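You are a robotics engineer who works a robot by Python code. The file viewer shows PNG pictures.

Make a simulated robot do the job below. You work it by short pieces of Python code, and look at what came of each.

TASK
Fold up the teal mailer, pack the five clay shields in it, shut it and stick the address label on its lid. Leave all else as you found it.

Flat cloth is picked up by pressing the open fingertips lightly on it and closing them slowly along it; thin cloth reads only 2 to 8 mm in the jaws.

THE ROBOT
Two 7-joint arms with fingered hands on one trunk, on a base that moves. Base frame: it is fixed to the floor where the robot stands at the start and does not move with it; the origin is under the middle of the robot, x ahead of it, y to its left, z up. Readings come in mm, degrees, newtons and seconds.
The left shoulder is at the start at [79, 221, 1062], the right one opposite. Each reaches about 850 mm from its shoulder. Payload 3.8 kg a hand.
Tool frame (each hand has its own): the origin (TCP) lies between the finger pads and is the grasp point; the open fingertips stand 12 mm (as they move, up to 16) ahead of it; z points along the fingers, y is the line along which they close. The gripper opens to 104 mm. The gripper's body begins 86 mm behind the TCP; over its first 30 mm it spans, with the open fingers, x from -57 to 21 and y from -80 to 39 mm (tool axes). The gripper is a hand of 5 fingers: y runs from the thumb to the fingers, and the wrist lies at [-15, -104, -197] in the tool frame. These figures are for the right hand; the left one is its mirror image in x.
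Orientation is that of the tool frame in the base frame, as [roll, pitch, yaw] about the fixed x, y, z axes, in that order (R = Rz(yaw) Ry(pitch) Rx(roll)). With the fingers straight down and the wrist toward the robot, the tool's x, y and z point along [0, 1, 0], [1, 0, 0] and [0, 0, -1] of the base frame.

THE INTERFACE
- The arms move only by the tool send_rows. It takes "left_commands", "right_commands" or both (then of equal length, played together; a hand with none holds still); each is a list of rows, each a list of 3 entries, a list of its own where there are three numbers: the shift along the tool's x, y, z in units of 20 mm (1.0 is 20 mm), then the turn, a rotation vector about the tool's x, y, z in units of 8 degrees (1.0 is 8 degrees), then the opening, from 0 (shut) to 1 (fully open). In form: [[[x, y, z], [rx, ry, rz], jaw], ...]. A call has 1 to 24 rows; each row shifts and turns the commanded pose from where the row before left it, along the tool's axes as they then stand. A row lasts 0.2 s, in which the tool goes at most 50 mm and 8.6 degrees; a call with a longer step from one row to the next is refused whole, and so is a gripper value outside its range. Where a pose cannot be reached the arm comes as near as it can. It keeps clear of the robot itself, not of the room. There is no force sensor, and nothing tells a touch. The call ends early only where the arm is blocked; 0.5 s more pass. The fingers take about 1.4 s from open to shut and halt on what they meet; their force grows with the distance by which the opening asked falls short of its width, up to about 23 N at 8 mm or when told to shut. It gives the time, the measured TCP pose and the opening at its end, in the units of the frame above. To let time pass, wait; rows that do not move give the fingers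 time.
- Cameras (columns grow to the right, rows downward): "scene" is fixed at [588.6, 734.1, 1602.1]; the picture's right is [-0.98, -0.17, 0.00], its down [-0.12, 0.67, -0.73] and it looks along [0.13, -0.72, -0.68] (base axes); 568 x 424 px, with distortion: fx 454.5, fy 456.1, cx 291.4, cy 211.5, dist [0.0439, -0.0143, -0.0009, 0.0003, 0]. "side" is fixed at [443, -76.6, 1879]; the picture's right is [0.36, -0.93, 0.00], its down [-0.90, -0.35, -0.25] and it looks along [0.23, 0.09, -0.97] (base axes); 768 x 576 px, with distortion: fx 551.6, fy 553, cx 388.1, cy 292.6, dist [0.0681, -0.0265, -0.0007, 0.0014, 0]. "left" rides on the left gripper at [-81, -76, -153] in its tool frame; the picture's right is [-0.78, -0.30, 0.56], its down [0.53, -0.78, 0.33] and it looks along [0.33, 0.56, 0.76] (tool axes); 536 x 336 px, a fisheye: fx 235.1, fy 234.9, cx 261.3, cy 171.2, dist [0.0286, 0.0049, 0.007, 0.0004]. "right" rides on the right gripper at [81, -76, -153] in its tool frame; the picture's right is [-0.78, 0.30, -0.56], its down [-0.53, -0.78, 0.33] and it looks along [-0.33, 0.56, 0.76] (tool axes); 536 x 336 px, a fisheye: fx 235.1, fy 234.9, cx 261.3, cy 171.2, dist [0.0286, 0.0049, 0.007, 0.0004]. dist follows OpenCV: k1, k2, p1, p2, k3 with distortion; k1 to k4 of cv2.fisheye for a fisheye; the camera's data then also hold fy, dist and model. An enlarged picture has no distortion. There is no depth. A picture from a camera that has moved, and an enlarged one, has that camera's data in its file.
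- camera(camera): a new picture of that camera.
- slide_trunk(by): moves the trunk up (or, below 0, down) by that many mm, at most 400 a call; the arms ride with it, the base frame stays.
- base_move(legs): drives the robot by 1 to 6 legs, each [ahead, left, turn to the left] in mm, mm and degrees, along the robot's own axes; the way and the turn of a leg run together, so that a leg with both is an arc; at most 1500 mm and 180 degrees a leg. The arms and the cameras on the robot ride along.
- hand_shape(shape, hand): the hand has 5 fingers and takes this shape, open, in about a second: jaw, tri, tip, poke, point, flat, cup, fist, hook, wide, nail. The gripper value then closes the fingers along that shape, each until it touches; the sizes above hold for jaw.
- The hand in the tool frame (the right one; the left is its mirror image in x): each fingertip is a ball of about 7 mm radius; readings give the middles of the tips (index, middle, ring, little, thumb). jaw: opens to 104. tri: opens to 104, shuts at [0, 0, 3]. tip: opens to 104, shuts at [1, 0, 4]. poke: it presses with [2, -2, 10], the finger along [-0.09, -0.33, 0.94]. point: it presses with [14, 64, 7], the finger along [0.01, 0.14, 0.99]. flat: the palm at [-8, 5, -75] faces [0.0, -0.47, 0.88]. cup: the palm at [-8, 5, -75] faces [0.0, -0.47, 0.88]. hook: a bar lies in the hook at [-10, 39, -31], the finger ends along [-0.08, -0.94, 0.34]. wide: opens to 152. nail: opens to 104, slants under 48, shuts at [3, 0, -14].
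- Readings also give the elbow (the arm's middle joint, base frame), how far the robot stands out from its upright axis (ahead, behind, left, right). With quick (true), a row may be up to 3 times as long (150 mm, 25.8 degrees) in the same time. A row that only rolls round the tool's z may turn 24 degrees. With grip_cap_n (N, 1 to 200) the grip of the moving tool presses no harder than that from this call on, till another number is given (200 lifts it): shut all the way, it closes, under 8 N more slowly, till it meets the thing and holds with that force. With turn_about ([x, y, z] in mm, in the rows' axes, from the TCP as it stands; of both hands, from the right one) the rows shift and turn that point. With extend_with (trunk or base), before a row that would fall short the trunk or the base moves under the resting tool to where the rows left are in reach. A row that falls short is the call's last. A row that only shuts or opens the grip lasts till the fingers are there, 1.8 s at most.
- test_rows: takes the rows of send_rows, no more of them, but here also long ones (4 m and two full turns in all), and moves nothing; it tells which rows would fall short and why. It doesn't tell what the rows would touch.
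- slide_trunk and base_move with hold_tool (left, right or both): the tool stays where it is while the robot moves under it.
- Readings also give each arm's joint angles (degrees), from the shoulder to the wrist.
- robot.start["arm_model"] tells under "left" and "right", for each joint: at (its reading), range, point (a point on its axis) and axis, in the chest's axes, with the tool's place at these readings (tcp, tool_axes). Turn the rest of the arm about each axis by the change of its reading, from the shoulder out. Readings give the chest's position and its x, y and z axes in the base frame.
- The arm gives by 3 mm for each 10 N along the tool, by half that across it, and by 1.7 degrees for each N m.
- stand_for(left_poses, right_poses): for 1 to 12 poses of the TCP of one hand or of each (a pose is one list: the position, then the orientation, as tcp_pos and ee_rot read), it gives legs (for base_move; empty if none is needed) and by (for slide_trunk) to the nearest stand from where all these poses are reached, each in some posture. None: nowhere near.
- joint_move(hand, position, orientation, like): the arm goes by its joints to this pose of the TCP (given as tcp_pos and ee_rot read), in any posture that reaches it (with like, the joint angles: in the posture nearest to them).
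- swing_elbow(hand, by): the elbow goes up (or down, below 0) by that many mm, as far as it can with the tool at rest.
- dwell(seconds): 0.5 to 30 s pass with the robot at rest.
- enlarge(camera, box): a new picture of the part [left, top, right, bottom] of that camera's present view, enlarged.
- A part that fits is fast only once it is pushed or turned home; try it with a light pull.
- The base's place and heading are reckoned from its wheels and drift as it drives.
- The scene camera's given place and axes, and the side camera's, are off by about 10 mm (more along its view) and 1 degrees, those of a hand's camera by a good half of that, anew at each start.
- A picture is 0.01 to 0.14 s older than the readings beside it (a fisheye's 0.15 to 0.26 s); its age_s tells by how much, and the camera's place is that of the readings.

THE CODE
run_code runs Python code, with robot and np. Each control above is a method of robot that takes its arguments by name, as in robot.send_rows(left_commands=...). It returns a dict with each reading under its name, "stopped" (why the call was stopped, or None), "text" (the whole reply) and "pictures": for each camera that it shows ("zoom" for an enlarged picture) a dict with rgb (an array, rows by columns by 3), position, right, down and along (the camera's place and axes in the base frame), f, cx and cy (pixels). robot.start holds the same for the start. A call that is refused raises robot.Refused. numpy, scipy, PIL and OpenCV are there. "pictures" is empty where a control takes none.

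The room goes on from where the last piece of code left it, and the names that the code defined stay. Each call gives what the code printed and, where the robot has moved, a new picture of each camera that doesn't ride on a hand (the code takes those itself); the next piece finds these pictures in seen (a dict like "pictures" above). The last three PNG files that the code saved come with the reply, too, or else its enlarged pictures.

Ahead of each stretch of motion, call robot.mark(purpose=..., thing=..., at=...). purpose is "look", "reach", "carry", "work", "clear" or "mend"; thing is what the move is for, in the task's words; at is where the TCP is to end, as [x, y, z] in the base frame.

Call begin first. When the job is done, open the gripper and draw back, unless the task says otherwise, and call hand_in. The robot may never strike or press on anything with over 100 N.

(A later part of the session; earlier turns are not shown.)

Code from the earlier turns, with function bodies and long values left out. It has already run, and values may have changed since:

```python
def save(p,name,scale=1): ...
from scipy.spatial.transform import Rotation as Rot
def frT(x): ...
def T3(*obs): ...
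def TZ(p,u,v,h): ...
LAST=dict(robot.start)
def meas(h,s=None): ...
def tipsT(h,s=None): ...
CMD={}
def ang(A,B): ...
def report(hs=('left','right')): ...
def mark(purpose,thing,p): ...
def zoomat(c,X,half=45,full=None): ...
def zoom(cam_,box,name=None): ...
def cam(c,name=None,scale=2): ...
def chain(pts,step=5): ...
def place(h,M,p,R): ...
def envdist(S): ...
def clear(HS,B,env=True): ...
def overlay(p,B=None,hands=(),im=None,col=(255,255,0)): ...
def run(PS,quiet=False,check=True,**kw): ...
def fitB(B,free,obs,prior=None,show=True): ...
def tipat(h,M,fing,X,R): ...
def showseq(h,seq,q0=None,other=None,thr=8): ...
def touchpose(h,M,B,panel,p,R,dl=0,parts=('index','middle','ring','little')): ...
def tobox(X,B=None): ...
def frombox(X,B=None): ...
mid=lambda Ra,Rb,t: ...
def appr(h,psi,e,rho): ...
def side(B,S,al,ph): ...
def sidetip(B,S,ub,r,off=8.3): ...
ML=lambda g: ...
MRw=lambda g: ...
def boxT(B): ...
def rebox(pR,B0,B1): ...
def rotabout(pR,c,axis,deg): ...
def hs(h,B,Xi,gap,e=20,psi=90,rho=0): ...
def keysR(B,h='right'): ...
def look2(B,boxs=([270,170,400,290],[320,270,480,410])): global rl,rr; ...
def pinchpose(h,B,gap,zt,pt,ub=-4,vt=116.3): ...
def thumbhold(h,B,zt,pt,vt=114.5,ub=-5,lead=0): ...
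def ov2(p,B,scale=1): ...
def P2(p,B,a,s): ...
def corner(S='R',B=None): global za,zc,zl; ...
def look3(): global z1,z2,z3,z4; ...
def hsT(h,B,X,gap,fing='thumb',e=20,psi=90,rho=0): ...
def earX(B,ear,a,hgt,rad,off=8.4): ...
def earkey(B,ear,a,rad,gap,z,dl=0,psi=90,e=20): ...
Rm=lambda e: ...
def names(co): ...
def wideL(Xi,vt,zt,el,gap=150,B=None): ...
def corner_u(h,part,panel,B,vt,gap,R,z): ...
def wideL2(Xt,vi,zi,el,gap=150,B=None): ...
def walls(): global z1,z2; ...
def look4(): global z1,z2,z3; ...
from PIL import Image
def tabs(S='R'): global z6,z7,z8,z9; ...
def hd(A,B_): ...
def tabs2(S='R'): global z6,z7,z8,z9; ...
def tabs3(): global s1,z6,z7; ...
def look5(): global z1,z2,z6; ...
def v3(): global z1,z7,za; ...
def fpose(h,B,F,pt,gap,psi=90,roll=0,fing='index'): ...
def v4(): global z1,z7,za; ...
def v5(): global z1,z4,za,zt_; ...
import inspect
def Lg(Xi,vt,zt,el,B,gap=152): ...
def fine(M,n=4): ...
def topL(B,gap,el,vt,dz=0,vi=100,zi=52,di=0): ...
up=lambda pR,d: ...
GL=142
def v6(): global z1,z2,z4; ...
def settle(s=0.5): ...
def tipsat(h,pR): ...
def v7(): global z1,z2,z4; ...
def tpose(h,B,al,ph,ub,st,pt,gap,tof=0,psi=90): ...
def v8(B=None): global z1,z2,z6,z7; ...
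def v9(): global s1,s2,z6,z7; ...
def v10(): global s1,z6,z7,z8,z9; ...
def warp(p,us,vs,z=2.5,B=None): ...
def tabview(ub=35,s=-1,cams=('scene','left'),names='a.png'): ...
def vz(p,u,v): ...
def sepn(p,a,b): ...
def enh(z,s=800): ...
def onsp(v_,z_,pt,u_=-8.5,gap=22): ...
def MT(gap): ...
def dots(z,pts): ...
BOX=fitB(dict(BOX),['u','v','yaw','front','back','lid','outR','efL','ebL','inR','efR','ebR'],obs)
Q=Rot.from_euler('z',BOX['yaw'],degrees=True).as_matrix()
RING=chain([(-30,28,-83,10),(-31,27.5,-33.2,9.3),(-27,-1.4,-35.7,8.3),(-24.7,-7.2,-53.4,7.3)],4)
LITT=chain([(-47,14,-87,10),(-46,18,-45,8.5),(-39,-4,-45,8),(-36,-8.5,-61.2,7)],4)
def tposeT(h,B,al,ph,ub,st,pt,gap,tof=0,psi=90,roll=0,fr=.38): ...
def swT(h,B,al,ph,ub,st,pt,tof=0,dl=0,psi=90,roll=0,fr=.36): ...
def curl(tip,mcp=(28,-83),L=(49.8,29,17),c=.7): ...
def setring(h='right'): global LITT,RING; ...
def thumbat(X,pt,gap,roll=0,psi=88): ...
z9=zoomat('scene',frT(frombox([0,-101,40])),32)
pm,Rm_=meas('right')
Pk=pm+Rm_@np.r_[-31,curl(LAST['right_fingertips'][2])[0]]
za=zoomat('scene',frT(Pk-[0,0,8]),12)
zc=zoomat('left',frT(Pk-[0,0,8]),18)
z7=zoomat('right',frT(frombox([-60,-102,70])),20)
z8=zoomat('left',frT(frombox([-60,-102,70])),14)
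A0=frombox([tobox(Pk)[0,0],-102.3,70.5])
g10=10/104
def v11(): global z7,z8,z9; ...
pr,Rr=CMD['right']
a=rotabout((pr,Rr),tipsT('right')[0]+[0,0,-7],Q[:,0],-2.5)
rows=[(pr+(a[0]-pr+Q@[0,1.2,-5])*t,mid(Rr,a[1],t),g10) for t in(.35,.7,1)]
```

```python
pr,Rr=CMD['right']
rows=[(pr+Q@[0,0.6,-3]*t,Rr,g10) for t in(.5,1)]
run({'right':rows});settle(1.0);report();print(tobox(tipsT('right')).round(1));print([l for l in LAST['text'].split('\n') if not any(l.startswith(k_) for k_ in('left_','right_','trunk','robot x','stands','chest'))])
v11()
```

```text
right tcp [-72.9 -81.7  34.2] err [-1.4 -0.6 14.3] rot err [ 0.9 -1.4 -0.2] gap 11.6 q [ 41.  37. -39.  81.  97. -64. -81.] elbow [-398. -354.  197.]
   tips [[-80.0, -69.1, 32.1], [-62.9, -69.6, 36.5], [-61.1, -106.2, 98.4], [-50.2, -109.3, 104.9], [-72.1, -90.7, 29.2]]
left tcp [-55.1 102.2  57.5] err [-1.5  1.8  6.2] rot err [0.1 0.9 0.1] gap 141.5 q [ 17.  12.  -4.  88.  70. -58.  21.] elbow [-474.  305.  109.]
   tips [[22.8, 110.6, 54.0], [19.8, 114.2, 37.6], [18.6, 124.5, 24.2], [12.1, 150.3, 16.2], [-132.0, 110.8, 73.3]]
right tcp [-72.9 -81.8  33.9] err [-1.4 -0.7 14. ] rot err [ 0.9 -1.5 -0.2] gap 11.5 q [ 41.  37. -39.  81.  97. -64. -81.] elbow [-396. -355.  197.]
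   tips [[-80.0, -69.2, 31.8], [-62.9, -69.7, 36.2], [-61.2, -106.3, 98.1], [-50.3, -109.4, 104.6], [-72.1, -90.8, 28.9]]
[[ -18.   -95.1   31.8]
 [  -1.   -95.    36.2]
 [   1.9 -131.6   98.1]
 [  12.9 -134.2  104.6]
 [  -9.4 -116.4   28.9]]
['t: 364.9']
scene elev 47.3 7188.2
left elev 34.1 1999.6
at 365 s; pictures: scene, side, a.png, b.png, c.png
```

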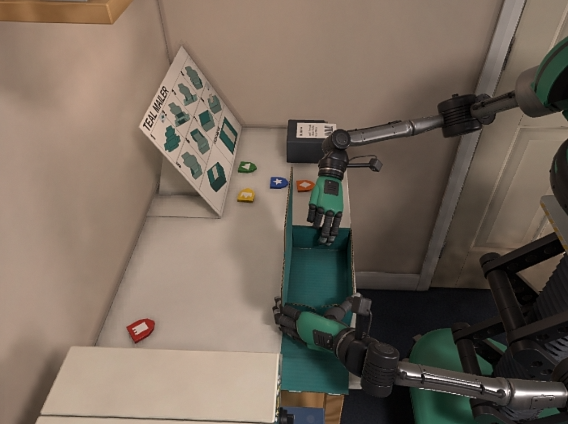

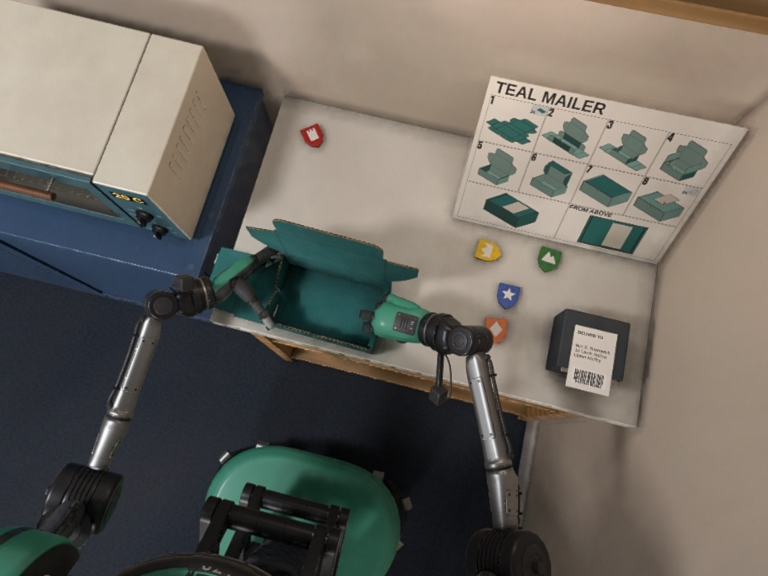

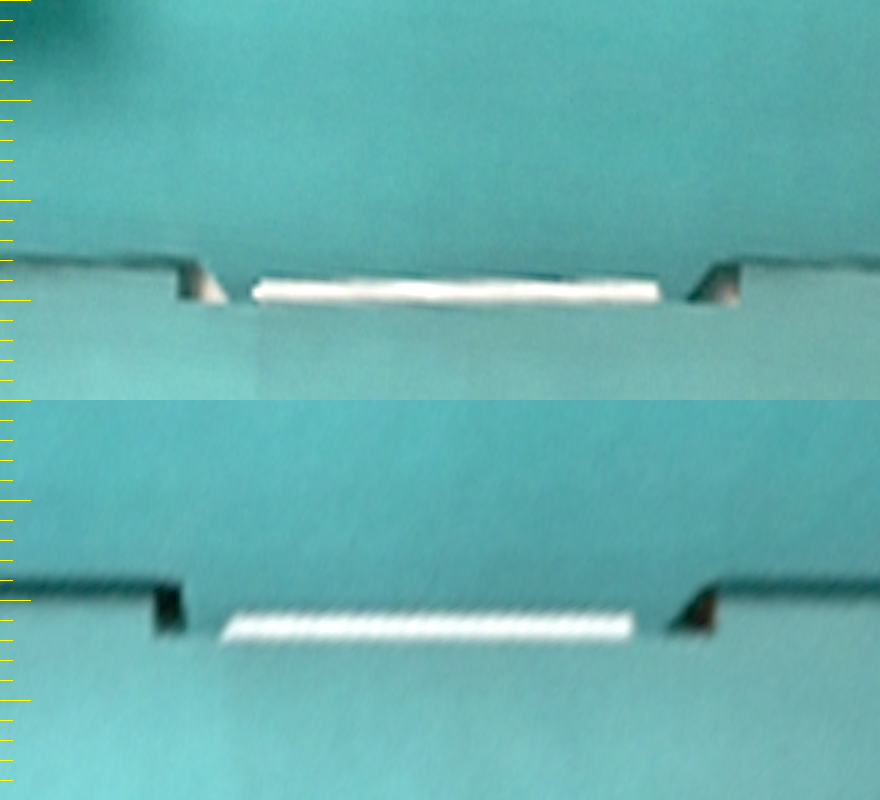

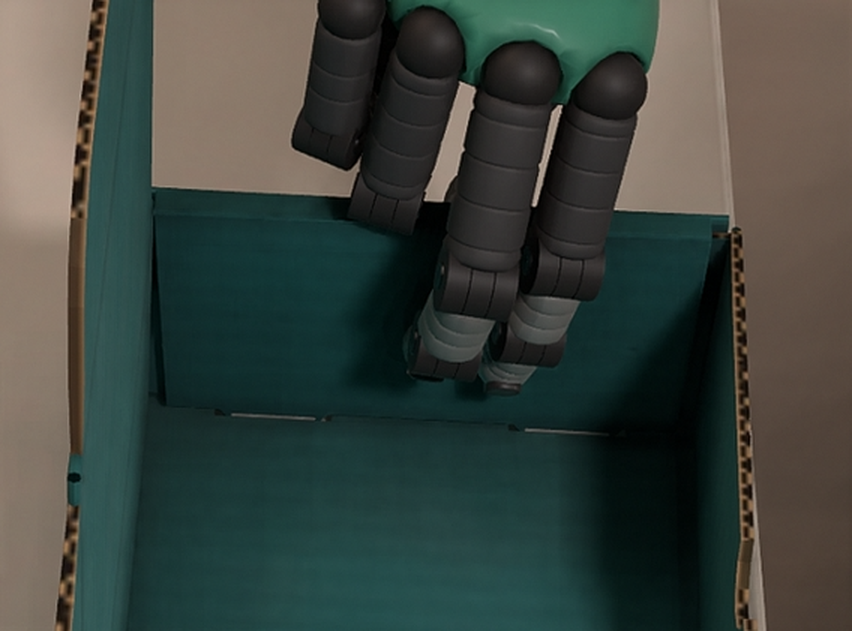

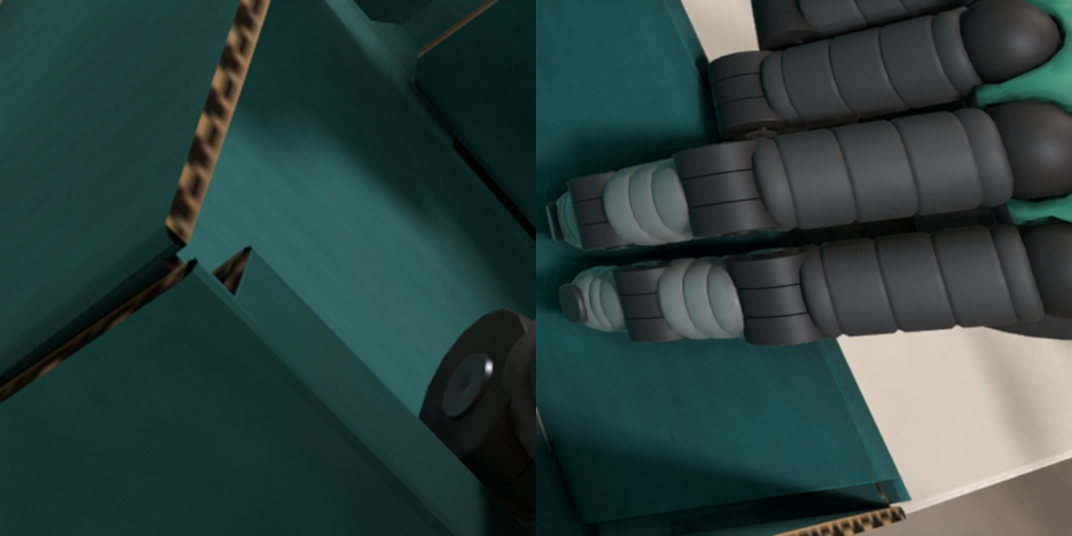

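```python
pr,Rr=CMD['right']
rows=[(pr+Q@[0,0.5,-3.5]*t,Rr,g10) for t in(.5,1)]
run({'right':rows});settle(1.0);print(tobox(tipsT('right')).round(1))
v11();tabview(-35,names='b.png')
```

```text
right tcp [-71.7 -81.5  32.3] err [-0.2 -1.  15.9] rot err [ 1.  -1.6 -0.3] gap 11.7 q [ 41.  36. -39.  81.  97. -64. -81.] elbow [-397. -353.  200.]
   tips [[-80.3, -69.3, 31.3], [-61.7, -69.5, 34.6], [-59.0, -105.0, 96.1], [-49.2, -109.3, 103.0], [-70.5, -89.8, 27.7]]
[[ -18.4  -95.2   31.3]
 [   0.2  -94.7   34.6]
 [   4.1 -130.1   96.2]
 [  14.  -134.   103. ]
 [  -8.  -115.4   27.7]]
scene elev 47.3 7188.2
left elev 34.1 1999.6
scene elev 47.3 7188.2
left elev 34.1 1999.6
at 367 s; pictures: scene, side, a.png, c.png, b.png
```

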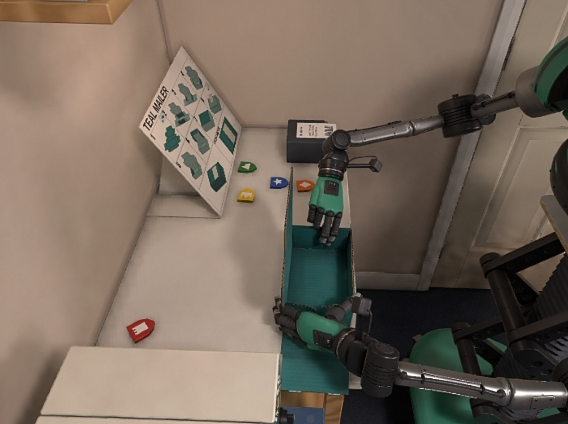

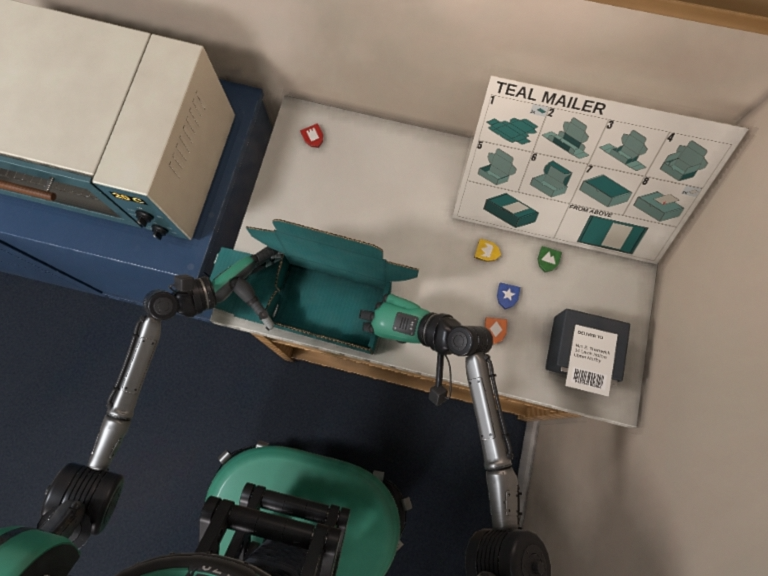

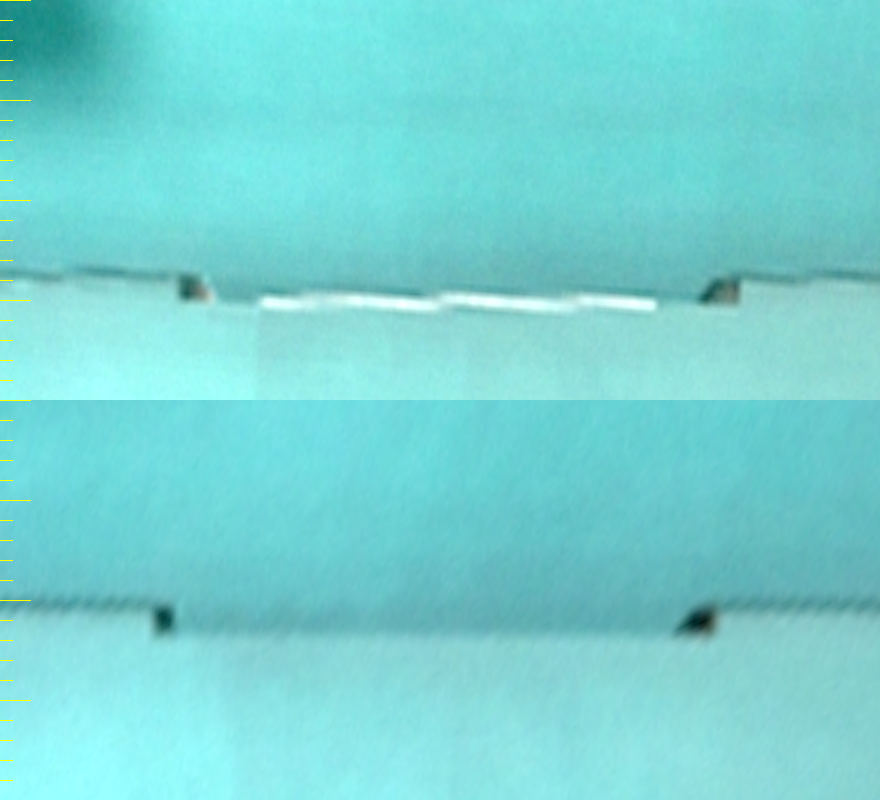

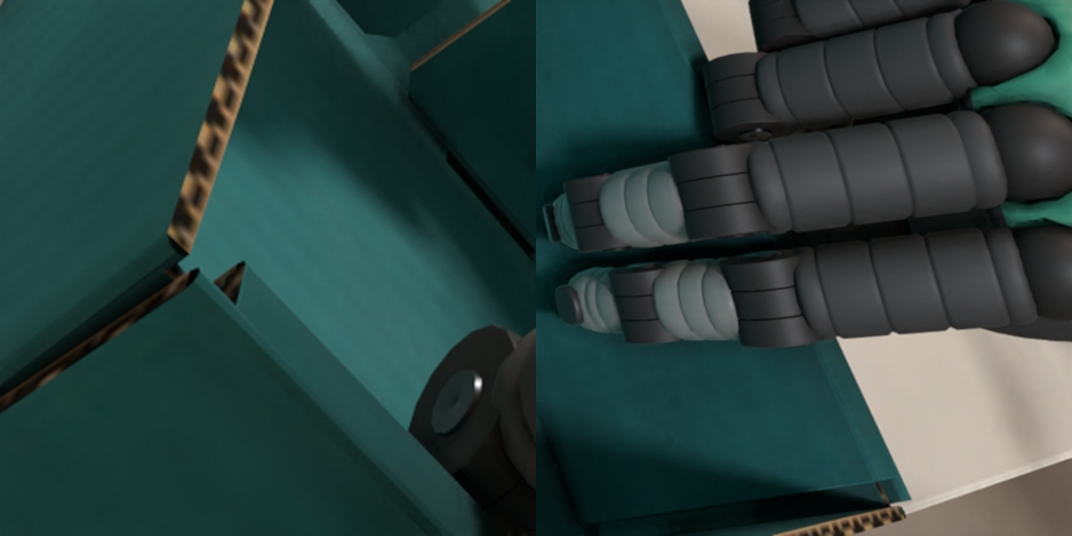

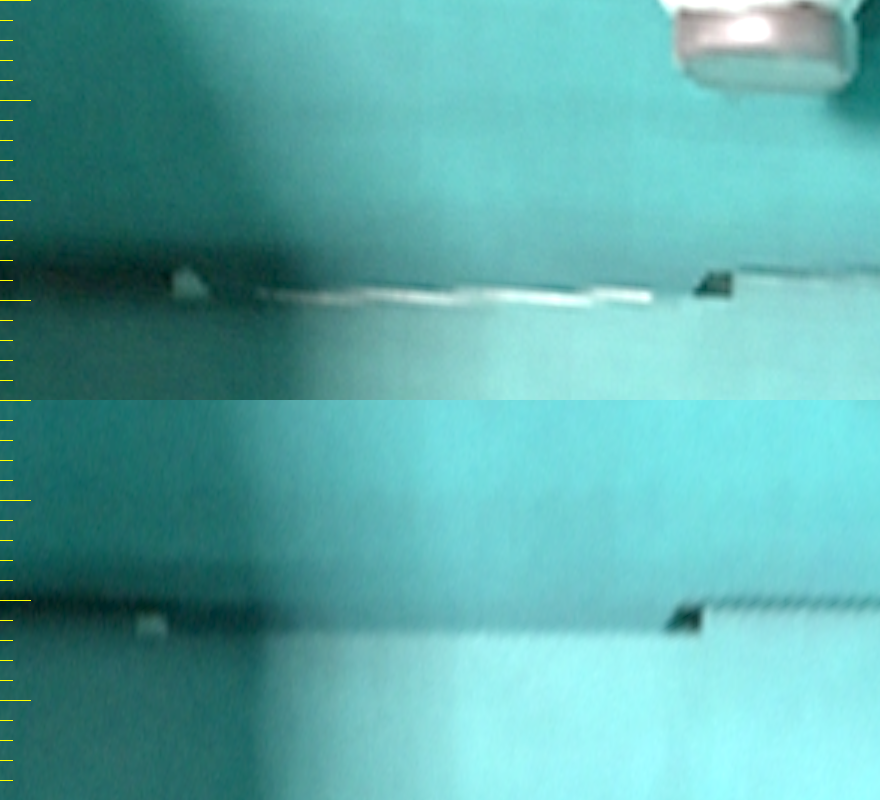

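```python
pr,Rr=CMD['right']
rows=[(pr+Q@[0,0.3,21]*t,Rr,g) for t,g in((.35,g10),(.7,14/104),(1,18/104))]
mark('clear','right side wall of the mailer',rows[-1][0])
run({'right':rows});settle(1.0);print(tobox(tipsT('right')).round(1))
v11()
```

```text
right tcp [-73.7 -80.5  36.6] err [-2.2 -0.2 -0.8] rot err [ 0.   0.1 -0.2] gap 16.5 q [ 42.  37. -40.  82.  96. -65. -78.] elbow [-395. -358.  197.]
   tips [[-82.6, -65.5, 34.4], [-65.4, -65.7, 39.6], [-59.1, -102.9, 100.4], [-49.4, -107.8, 109.4], [-73.6, -92.5, 32.2]]
[[ -20.1  -89.6   35.7]
 [  -2.9  -89.5   38.8]
 [   4.3 -127.3   93.3]
 [  14.5 -132.1   99.1]
 [ -10.5 -121.9   29. ]]
scene elev 47.3 7188.2
left elev 33.9 1999.6
at 369 s; pictures: scene, side, a.png, b.png, c.png
```

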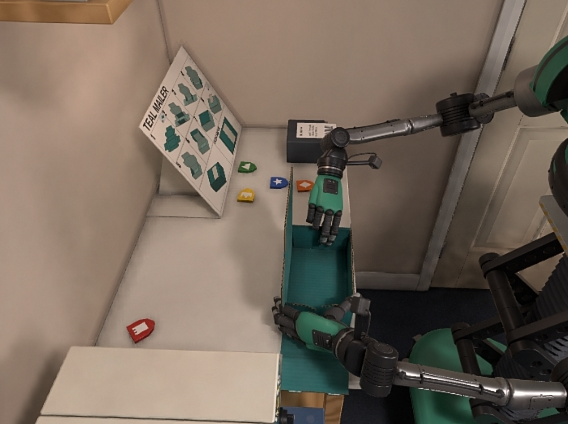

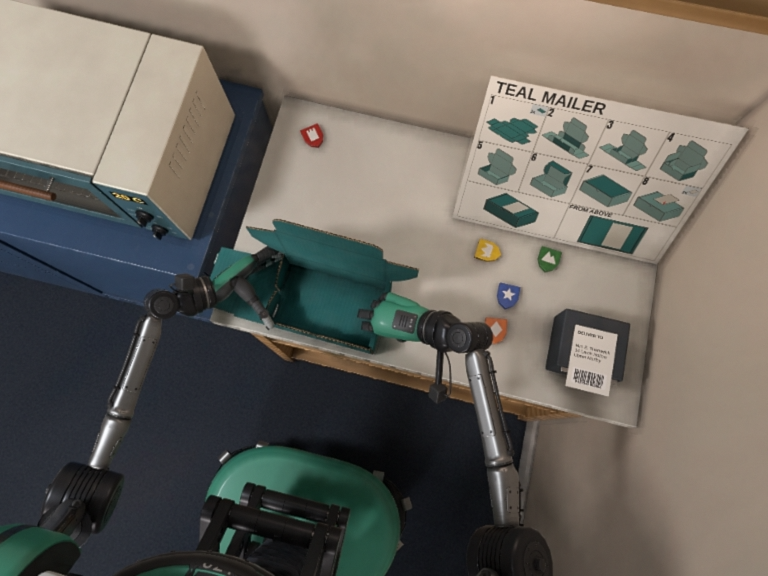

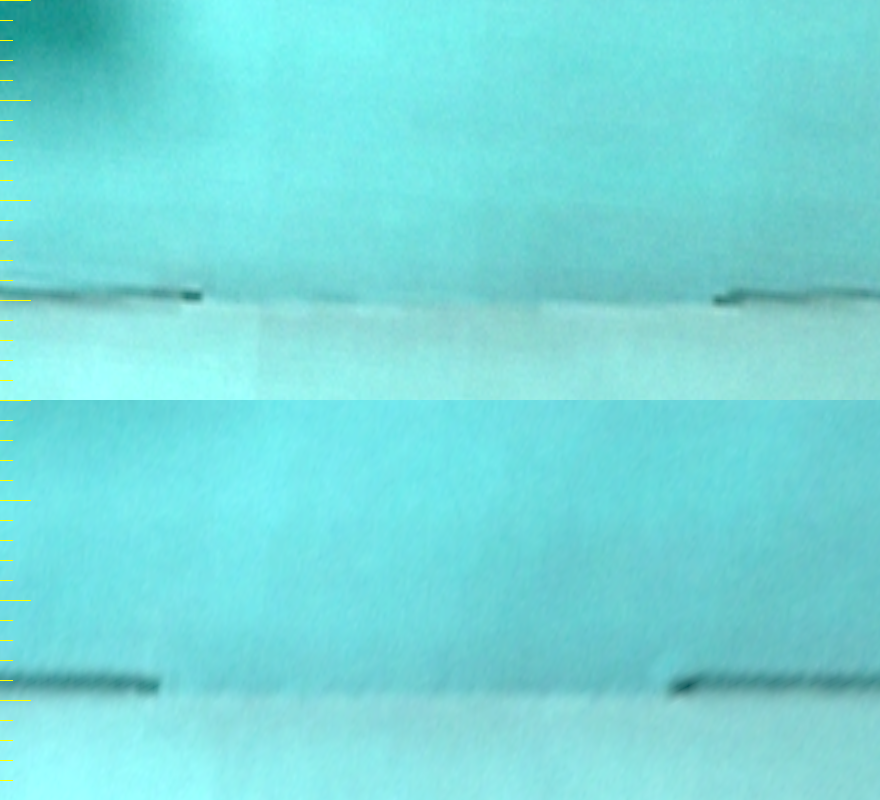

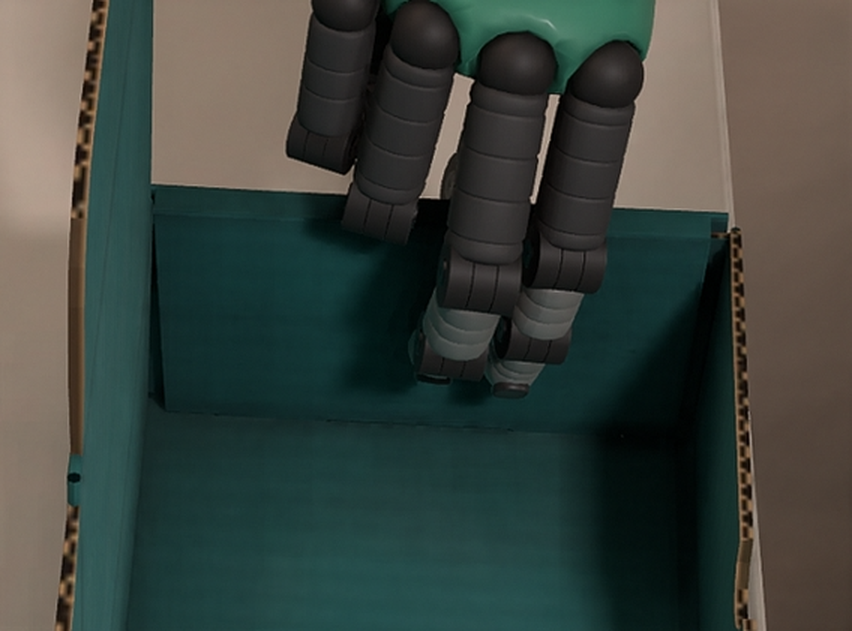

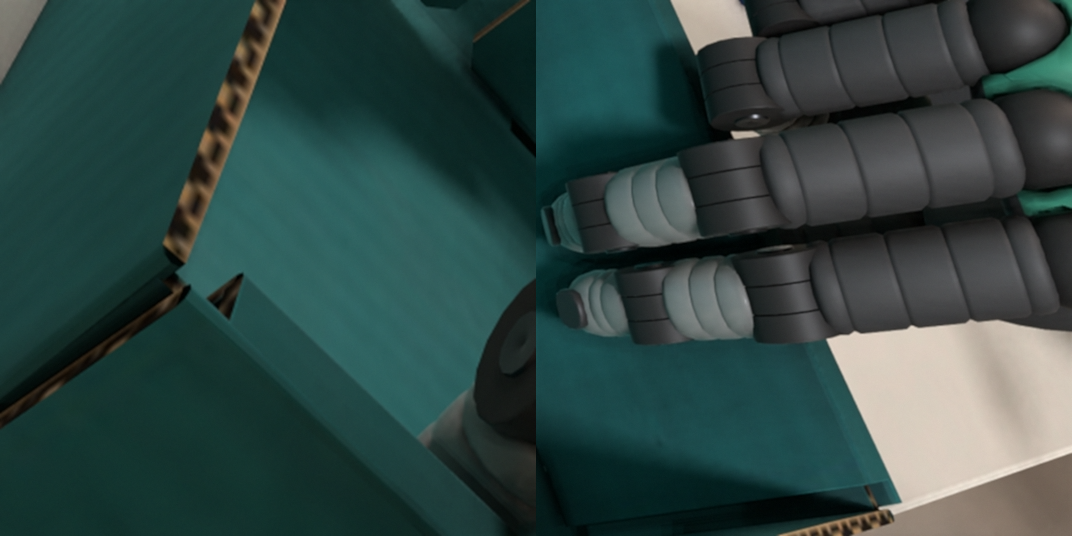

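```python
z1=zoom('side',[235,190,445,360],'a.png');z2=zoom('scene',[250,205,380,301]);save(z2,'b.png',2);z4=zoom('scene',[260,280,370,361]);save(z4,'c.png',2)
```

```text
at 369 s; pictures: a.png, b.png, c.png
```

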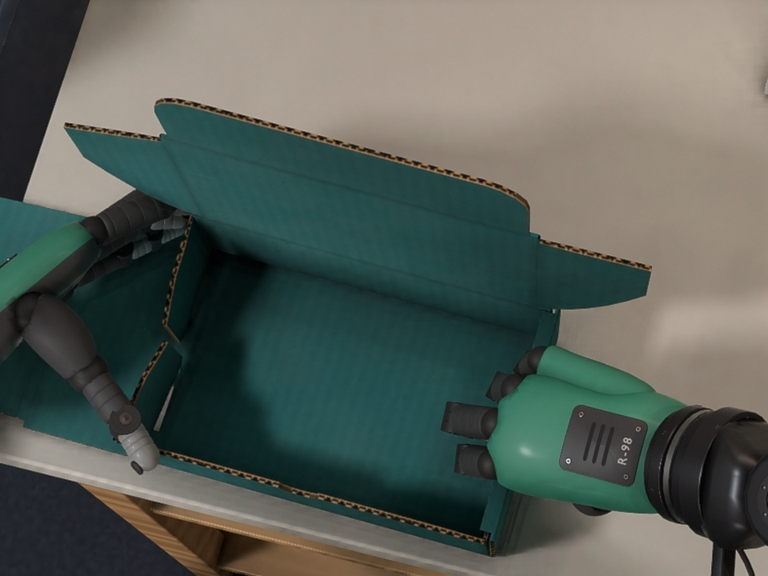

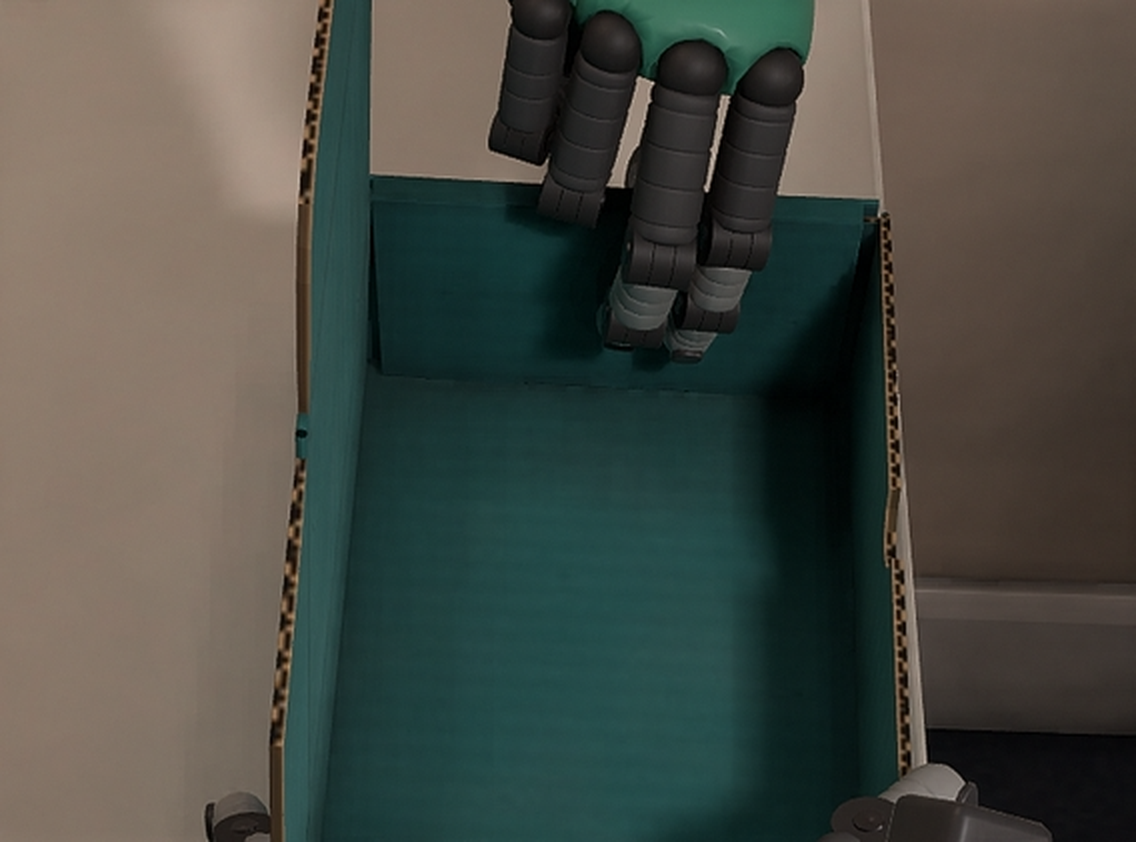

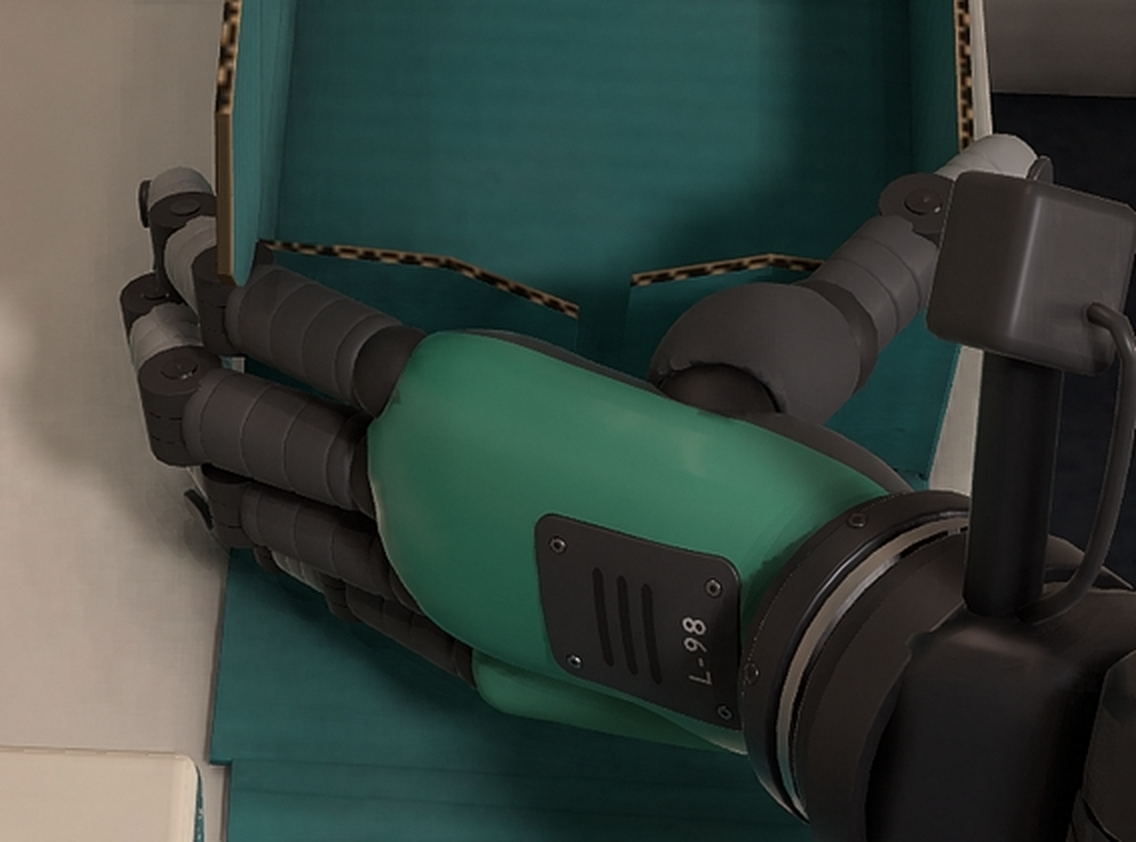

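```python
BOX.update(outR=90,spR=90,inR=90,efR=90,ebR=90)
obs=[(z2,'outR',-68,-176.5,877/2,203/2),(z2,'front',-133.2,-106,885/2,215/2),(z2,'lid',263.5,97.5,302/2,434/2),(z2,'inR',61,-247.5,384/2,372/2),
(z1,'lid',263.5,97.5,161,138),(z1,'lid',263.5,-97.5,538,238),(z1,'back',133.5,106,192,217),(z1,'outL',-68,176.5,23,428),(z1,'base',-66.7,-108,493,556),(z1,'front',-133.2,-106,486,542),
(z4,'back',133.5,106,260/2,244/2),(z4,'outL',68,176.5,210/2,763/2),(z4,'base',-66.7,108,925/2,479/2),(z4,'efL',-129.5,142,769/2,260/2),(z4,'efL',-115.5,168,633/2,281/2),(z4,'ebL',129.5,142,450/2,263/2),(z4,'ebL',115.5,168,578/2,311/2)]
BOX=fitB(dict(BOX),['u','v','yaw','front','back','lid','efL','ebL'],obs)
Q=Rot.from_euler('z',BOX['yaw'],degrees=True).as_matrix()
Bs=dict(BOX,front=88.5,back=89.5)
RINGt,LITTt=RING,LITT
RING=chain([(-30,28,-83,10),(-31,26.2,-33.2,9.3),(-27,-2.6,-37.1,8.3),(-24.7,-7.2,-53.4,7.3)],4)
LITT=chain([(-47,14,-87,10),(-46,18,-45,8.5),(-39,-4,-45,8),(-36,-8.5,-61.2,7)],4)
def sw1T(h,B,al,ph,ub,r,psi,e,rho,gap,dl=0):
    S=h[0].upper();s=1 if h=='right' else -1;Bx=side(B,S,al,ph);M=fine(MT(gap),2)
    p,R=tipat(h,M,'index',sidetip(Bx,S,ub,r),appr(h,B['yaw']+s*psi,e,rho))
    return touchpose(h,M,Bx,'in'+S,p,R,dl,('index','middle'))+(M,Bx,gap)
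HR=place('right',MT(5),*meas('right'))
KL=[sw1T('left',Bs,0,0,-38,54,92,6,0,100),sw1T('left',Bs,12,8,-38,50,93,9,0,100),sw1T('left',Bs,25,16,-38,42,94,14,8,98),sw1T('left',Bs,42,27,-37,34,93,20,27,88),sw1T('left',Bs,57,39,-32,30,92,26,52,72),sw1T('left',Bs,70,53,-22,30,88,32,78,58)]
q_=LAST['left_joint angles']
for k in KL:
    HS=place('left',k[2],k[0],k[1]);print('tips',np.round(HS['index'][-1,:3]),np.round(HS['thumb'][-1,:3]),end=' ')
    q_=showseq('left',[k],q0=q_,other=HR,thr=14)
```

```text
{'u': -58.7, 'v': 25.8, 'yaw': -1.7, 'front': 87.8, 'back': 92.3, 'lid': -2.3, 'efL': 96.5, 'ebL': 92.6} res [ 0.6  0.1 -0.3 -0.1  0.3  0.8 -0.3 -2.1  0.2 -0.4  0.6  0.2 -1.1 -0.8  0.6 -0.1  0.2  0.   0.3  0.1 -0.2 -0.2  0.   0.3 -0.1  2.9  0.7  0.2 -0.5 -0.1  0.2 -0.2  0.8  0.1]
tips [-90. 263. -10.] [-204.  273.  -18.] [-146.  271.  -18.] [ 10.  18.  17.  63. 105. -80. -20.] e 0 d 560 oth 306 {'index/inL': -0.0, 'middle/cab': 6.3, 'index/table': 9.0, 'middle/table': 10.4}
tips [-90. 257.  26.] [-204.  269.   18.] [-146.  267.   18.] [  6.  20.  16.  75. 104. -76. -13.] e 0 d 529 oth 292 {'index/inL': 0.0, 'middle/table': 8.1}
tips [-90. 239.  55.] [-200.  257.   31.] [-144.  252.   40.] [  5.  20.  14.  80. 104. -75. -18.] e 0 d 514 oth 271 {'index/inL': 0.0}
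tips [-90. 209.  81.] [-176.  236.   30.] [-131.  226.   53.] [ 10.  18.  12.  78. 107. -77. -37.] e 0 d 520 oth 240 {'index/inL': -0.0, 'middle/inL': 9.6}
tips [-86. 178.  95.] [-131.  215.   29.] [-105.  200.   61.] [ 21.  18.   6.  66. 111. -85. -63.] e 0 d 553 oth 210 {'index/inL': -0.0, 'middle/inL': 2.9}
tips [-77. 148. 101.] [-84. 188.  40.] [-76. 170.  72.] [ 34.  19.  -3.  54. 112. -91. -87.] e 0 d 580 oth 179 {'palm/oven': -1.5, 'wrist/oven': -1.0, 'index/inL': -0.0, 'middle/inL': 0.2}
at 369 s; pictures: none, as the robot has not moved
```

```python
za=zoom('side',[110,150,250,255],'a.png');zb=zoom('scene',[245,335,365,424]);save(zb,'b.png',2);zc=cam('right','c.png')
```

```text
at 369 s; pictures: a.png, b.png, c.png
```

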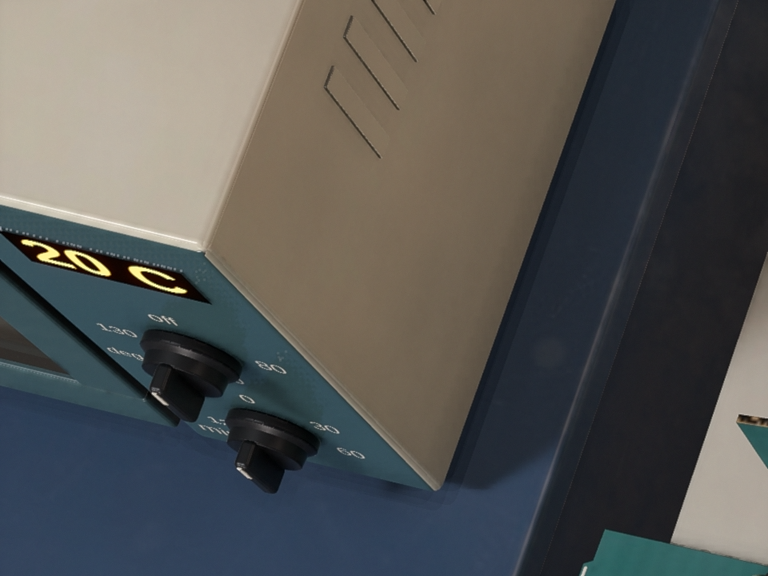

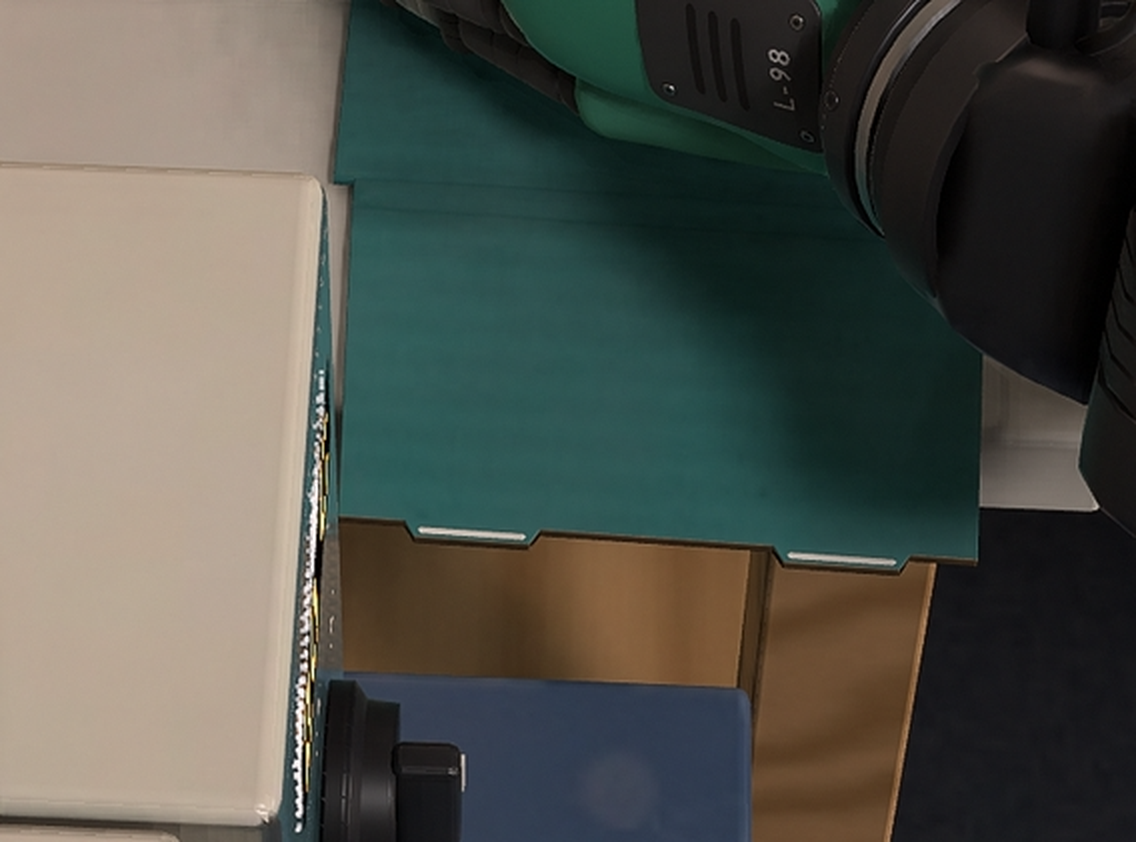

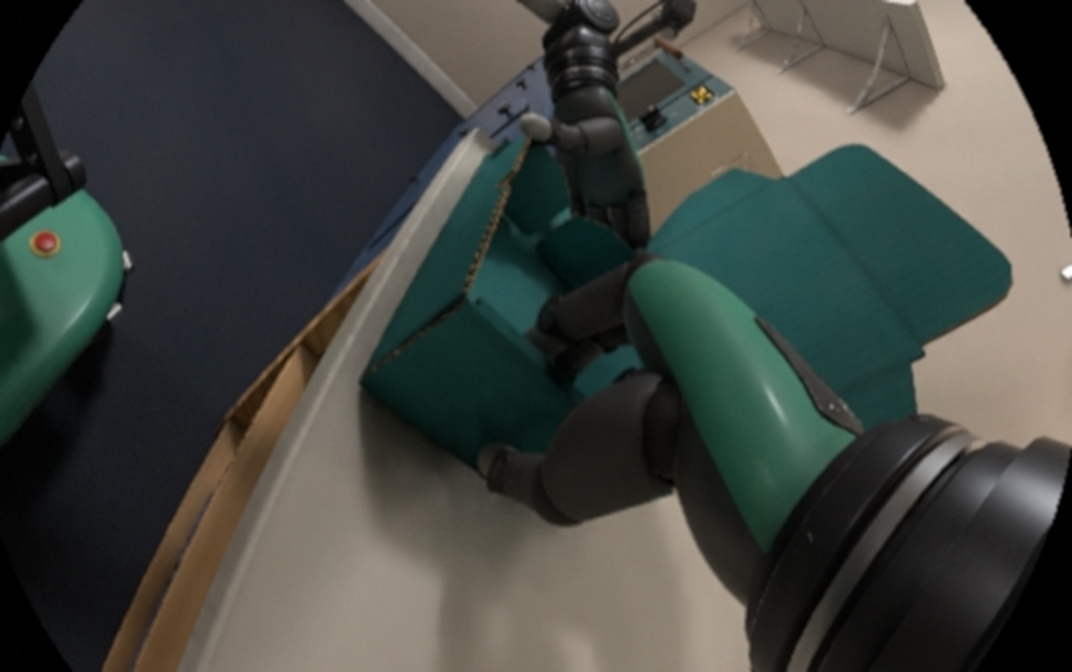

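```python
print('oven top corner',T3((za,204,252),(zb,321/2,180/2)))
print('oven bottom corner on z',TZ(za,440,489,-10))
print('knob tip',T3((za,160,399),(zb,463/2,773/2)))
print('lower knob', [TZ(za,244,473,h).round(0) for h in (20,40,60)])
print('cab corner',TZ(zb,750/2,690/2,-18), 'table corner',TZ(zb,1098/2,508/2,0),'panel corner',TZ(zb,977/2,560/2,2.5))
```

```text
oven top corner (array([  4.6, 329.8, 228.8]), [0.2, 0.2])
oven bottom corner on z [ 13.5 341.7 -10. ]
knob tip (array([-18.1, 375.9, 137.4]), [0.2, 0.2])
lower knob [array([ -6., 400.,  20.]), array([-11., 390.,  40.]), array([-16., 380.,  60.])]
cab corner [-70.2 292.  -18. ] table corner [-136.5  261.9    0. ] panel corner [-112.5  274.4    2.5]
at 369 s; pictures: none, as the robot has not moved
```

```python
_src=inspect.getsource(envdist).replace("boxd((-40,329,-20),(300,900,228))","np.minimum(boxd((3,328,-20),(300,900,230)),boxd((-20,352,20),(5,900,215)))").replace("boxd((-65,298,-800),(380,900,-18))","boxd((-72,290,-800),(380,900,-18))")
exec(_src)
KL=[sw1T('left',Bs,0,0,-48,54,90,6,0,100),sw1T('left',Bs,12,8,-48,50,90,9,0,100),sw1T('left',Bs,25,16,-46,42,90,14,8,98),sw1T('left',Bs,42,27,-44,34,88,20,27,88),sw1T('left',Bs,57,39,-38,31,85,26,50,72),sw1T('left',Bs,70,53,-30,32,81,33,72,58)]
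KS=[swT('left',Bs,81,68,-18,54,48,2,0,79,6,.5),swT('left',Bs,87,90,-14,53,35,0,0,82,8,.48),swT('left',Bs,88,114,-12,52,22,0,0,86,9,.42),swT('left',Bs,88.5,135,-10,49,14,0,0,90,10,.38)]
q_=LAST['left_joint angles']
for k in KL+KS:
    HS=place('left',k[2],k[0],k[1]);print('gap',round(k[4]),'r',round(k[5]) if len(k)>5 else '',tobox(HS['index'][-1,:3]).round()[0],tobox(HS['thumb'][-1,:3]).round()[0],end=' ')
    q_=showseq('left',[k],q0=q_,other=HR,thr=22 if len(k)<6 else 7);print('      env',{a+'/'+b:round(float(d)) for (a,b),d in clear(HS,k[3]).items() if b in('oven','cab') and d<45})
print([round(ang(a[1],b[1])) for a,b in zip((KL+KS)[:-1],(KL+KS)[1:])])
```

```text
gap 100 r  [-48. 236. -10.] [-163.  239.  -18.] [-157.  270.  -18.] [  6.  16.  18.  68. 105. -78. -19.] e 0 d 548 oth 307 {'index/inL': -0.0, 'index/table': 9.2, 'middle/table': 10.7, 'middle/cab': 10.9, 'middle/inL': 18.3, 'index/cab': 21.7}
      env {'index/cab': 22, 'middle/cab': 11, 'ring/cab': 44}
gap 100 r  [-48. 231.  26.] [-163.  233.   18.] [-157.  264.   18.] [  1.  18.  18.  80. 104. -74. -12.] e 0 d 513 oth 293 {'index/inL': 0.0, 'middle/table': 8.3, 'middle/inL': 17.2, 'index/table': 21.0}
      env {'middle/cab': 29}
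gap 98 r  [-46. 212.  55.] [-157.  220.   31.] [-152.  248.   40.] [  1.  18.  17.  86. 103. -72. -17.] e 0 d 495 oth 272 {'index/inL': -0.0, 'middle/inL': 15.3}
      env {}
gap 88 r  [-44. 182.  81.] [-133.  199.   30.] [-139.  223.   53.] [  4.  16.  15.  85. 106. -73. -35.] e 0 d 498 oth 241 {'index/inL': 0.0, 'middle/inL': 10.2, 'middle/spL': 20.5}
      env {}
gap 72 r  [-38. 152.  96.] [-90. 180.  32.] [-114.  197.   63.] [ 12.  16.  10.  78. 108. -77. -58.] e 0 d 519 oth 210 {'index/inL': -0.0, 'middle/inL': 4.7, 'middle/spL': 15.7, 'middle/outL': 21.5}
      env {}
gap 58 r  [-30. 120. 103.] [-51. 158.  43.] [-91. 170.  74.] [ 20.  17.   3.  74. 108. -80. -76.] e 0 d 532 oth 179 {'index/inL': 0.0, 'middle/inL': 1.9, 'middle/spL': 18.8}
      env {}
gap 69 r 60 [-22.  68. 113.] [-18. 127.  53.] [-72. 126.  86.] [ 28.  20.  -8.  74. 106. -79. -90.] e 0 d 530 oth 129 {'index/inL': 0.2, 'thumb/outL': 2.0, 'middle/inL': 3.2}
      env {'wrist/oven': 33}
gap 44 r 37 [-20.  69.  85.] [-14. 119.  53.] [-69. 122.  72.] [ 32.  26. -18.  78. 100. -74. -85.] e 0 d 519 oth 125 {'thumb/outL': 0.0, 'index/inL': 0.3, 'middle/inL': 2.7}
      env {'wrist/oven': 27}
gap 35 r 32 [-20.  71.  69.] [-12. 118.  53.] [-68. 122.  65.] [ 39.  32. -30.  81.  95. -71. -78.] e 0 d 510 oth 118 {'thumb/outL': 0.0, 'index/inL': 0.2, 'middle/inL': 2.2}
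      env {'wrist/oven': 31}
gap 28 r 30 [-20.  76.  57.] [-10. 118.  50.] [-67. 123.  58.] [ 45.  34. -39.  81.  93. -70. -76.] e 0 d 510 oth 111 {'thumb/outL': -0.0, 'index/inL': 0.2, 'middle/inL': 2.4}
      env {'wrist/oven': 42}
[3, 9, 19, 23, 21, 24, 13, 13, 8]
at 369 s; pictures: none, as the robot has not moved
```

```python
pl,Rl=CMD['left'];pr,Rr=CMD['right']
mark('work','front and back walls of the mailer',pl)
run({'left':[(pl+Q@[2.6,1.0,0]*t,Rl,GL/152) for t in(.5,1)]})
z2=zoom('scene',[250,205,380,301]);z4=zoom('scene',[260,280,370,361]);z1=zoom('side',[235,190,445,360])
Bx=dict(BOX,front=89,back=89)
Image.fromarray(overlay(z2,Bx)).resize((1136,842),Image.LANCZOS).save('b.png');Image.fromarray(overlay(z4,Bx)).resize((1136,842),Image.LANCZOS).save('c.png');Image.fromarray(overlay(z1,Bx)).save('a.png')
```

```text
left tcp [-51.4 102.6  57.6] err [-0.4  1.2  6.3] rot err [0.2 0.8 0. ] gap 142.2 q [ 17.  12.  -4.  88.  70. -58.  21.] elbow [-474.  304.  111.]
   tips [[25.9, 110.1, 54.4], [23.5, 114.4, 37.7], [22.3, 124.7, 24.3], [15.9, 150.5, 16.3], [-128.1, 112.2, 74.3]]
at 370 s; pictures: scene, side, b.png, c.png, a.png
```

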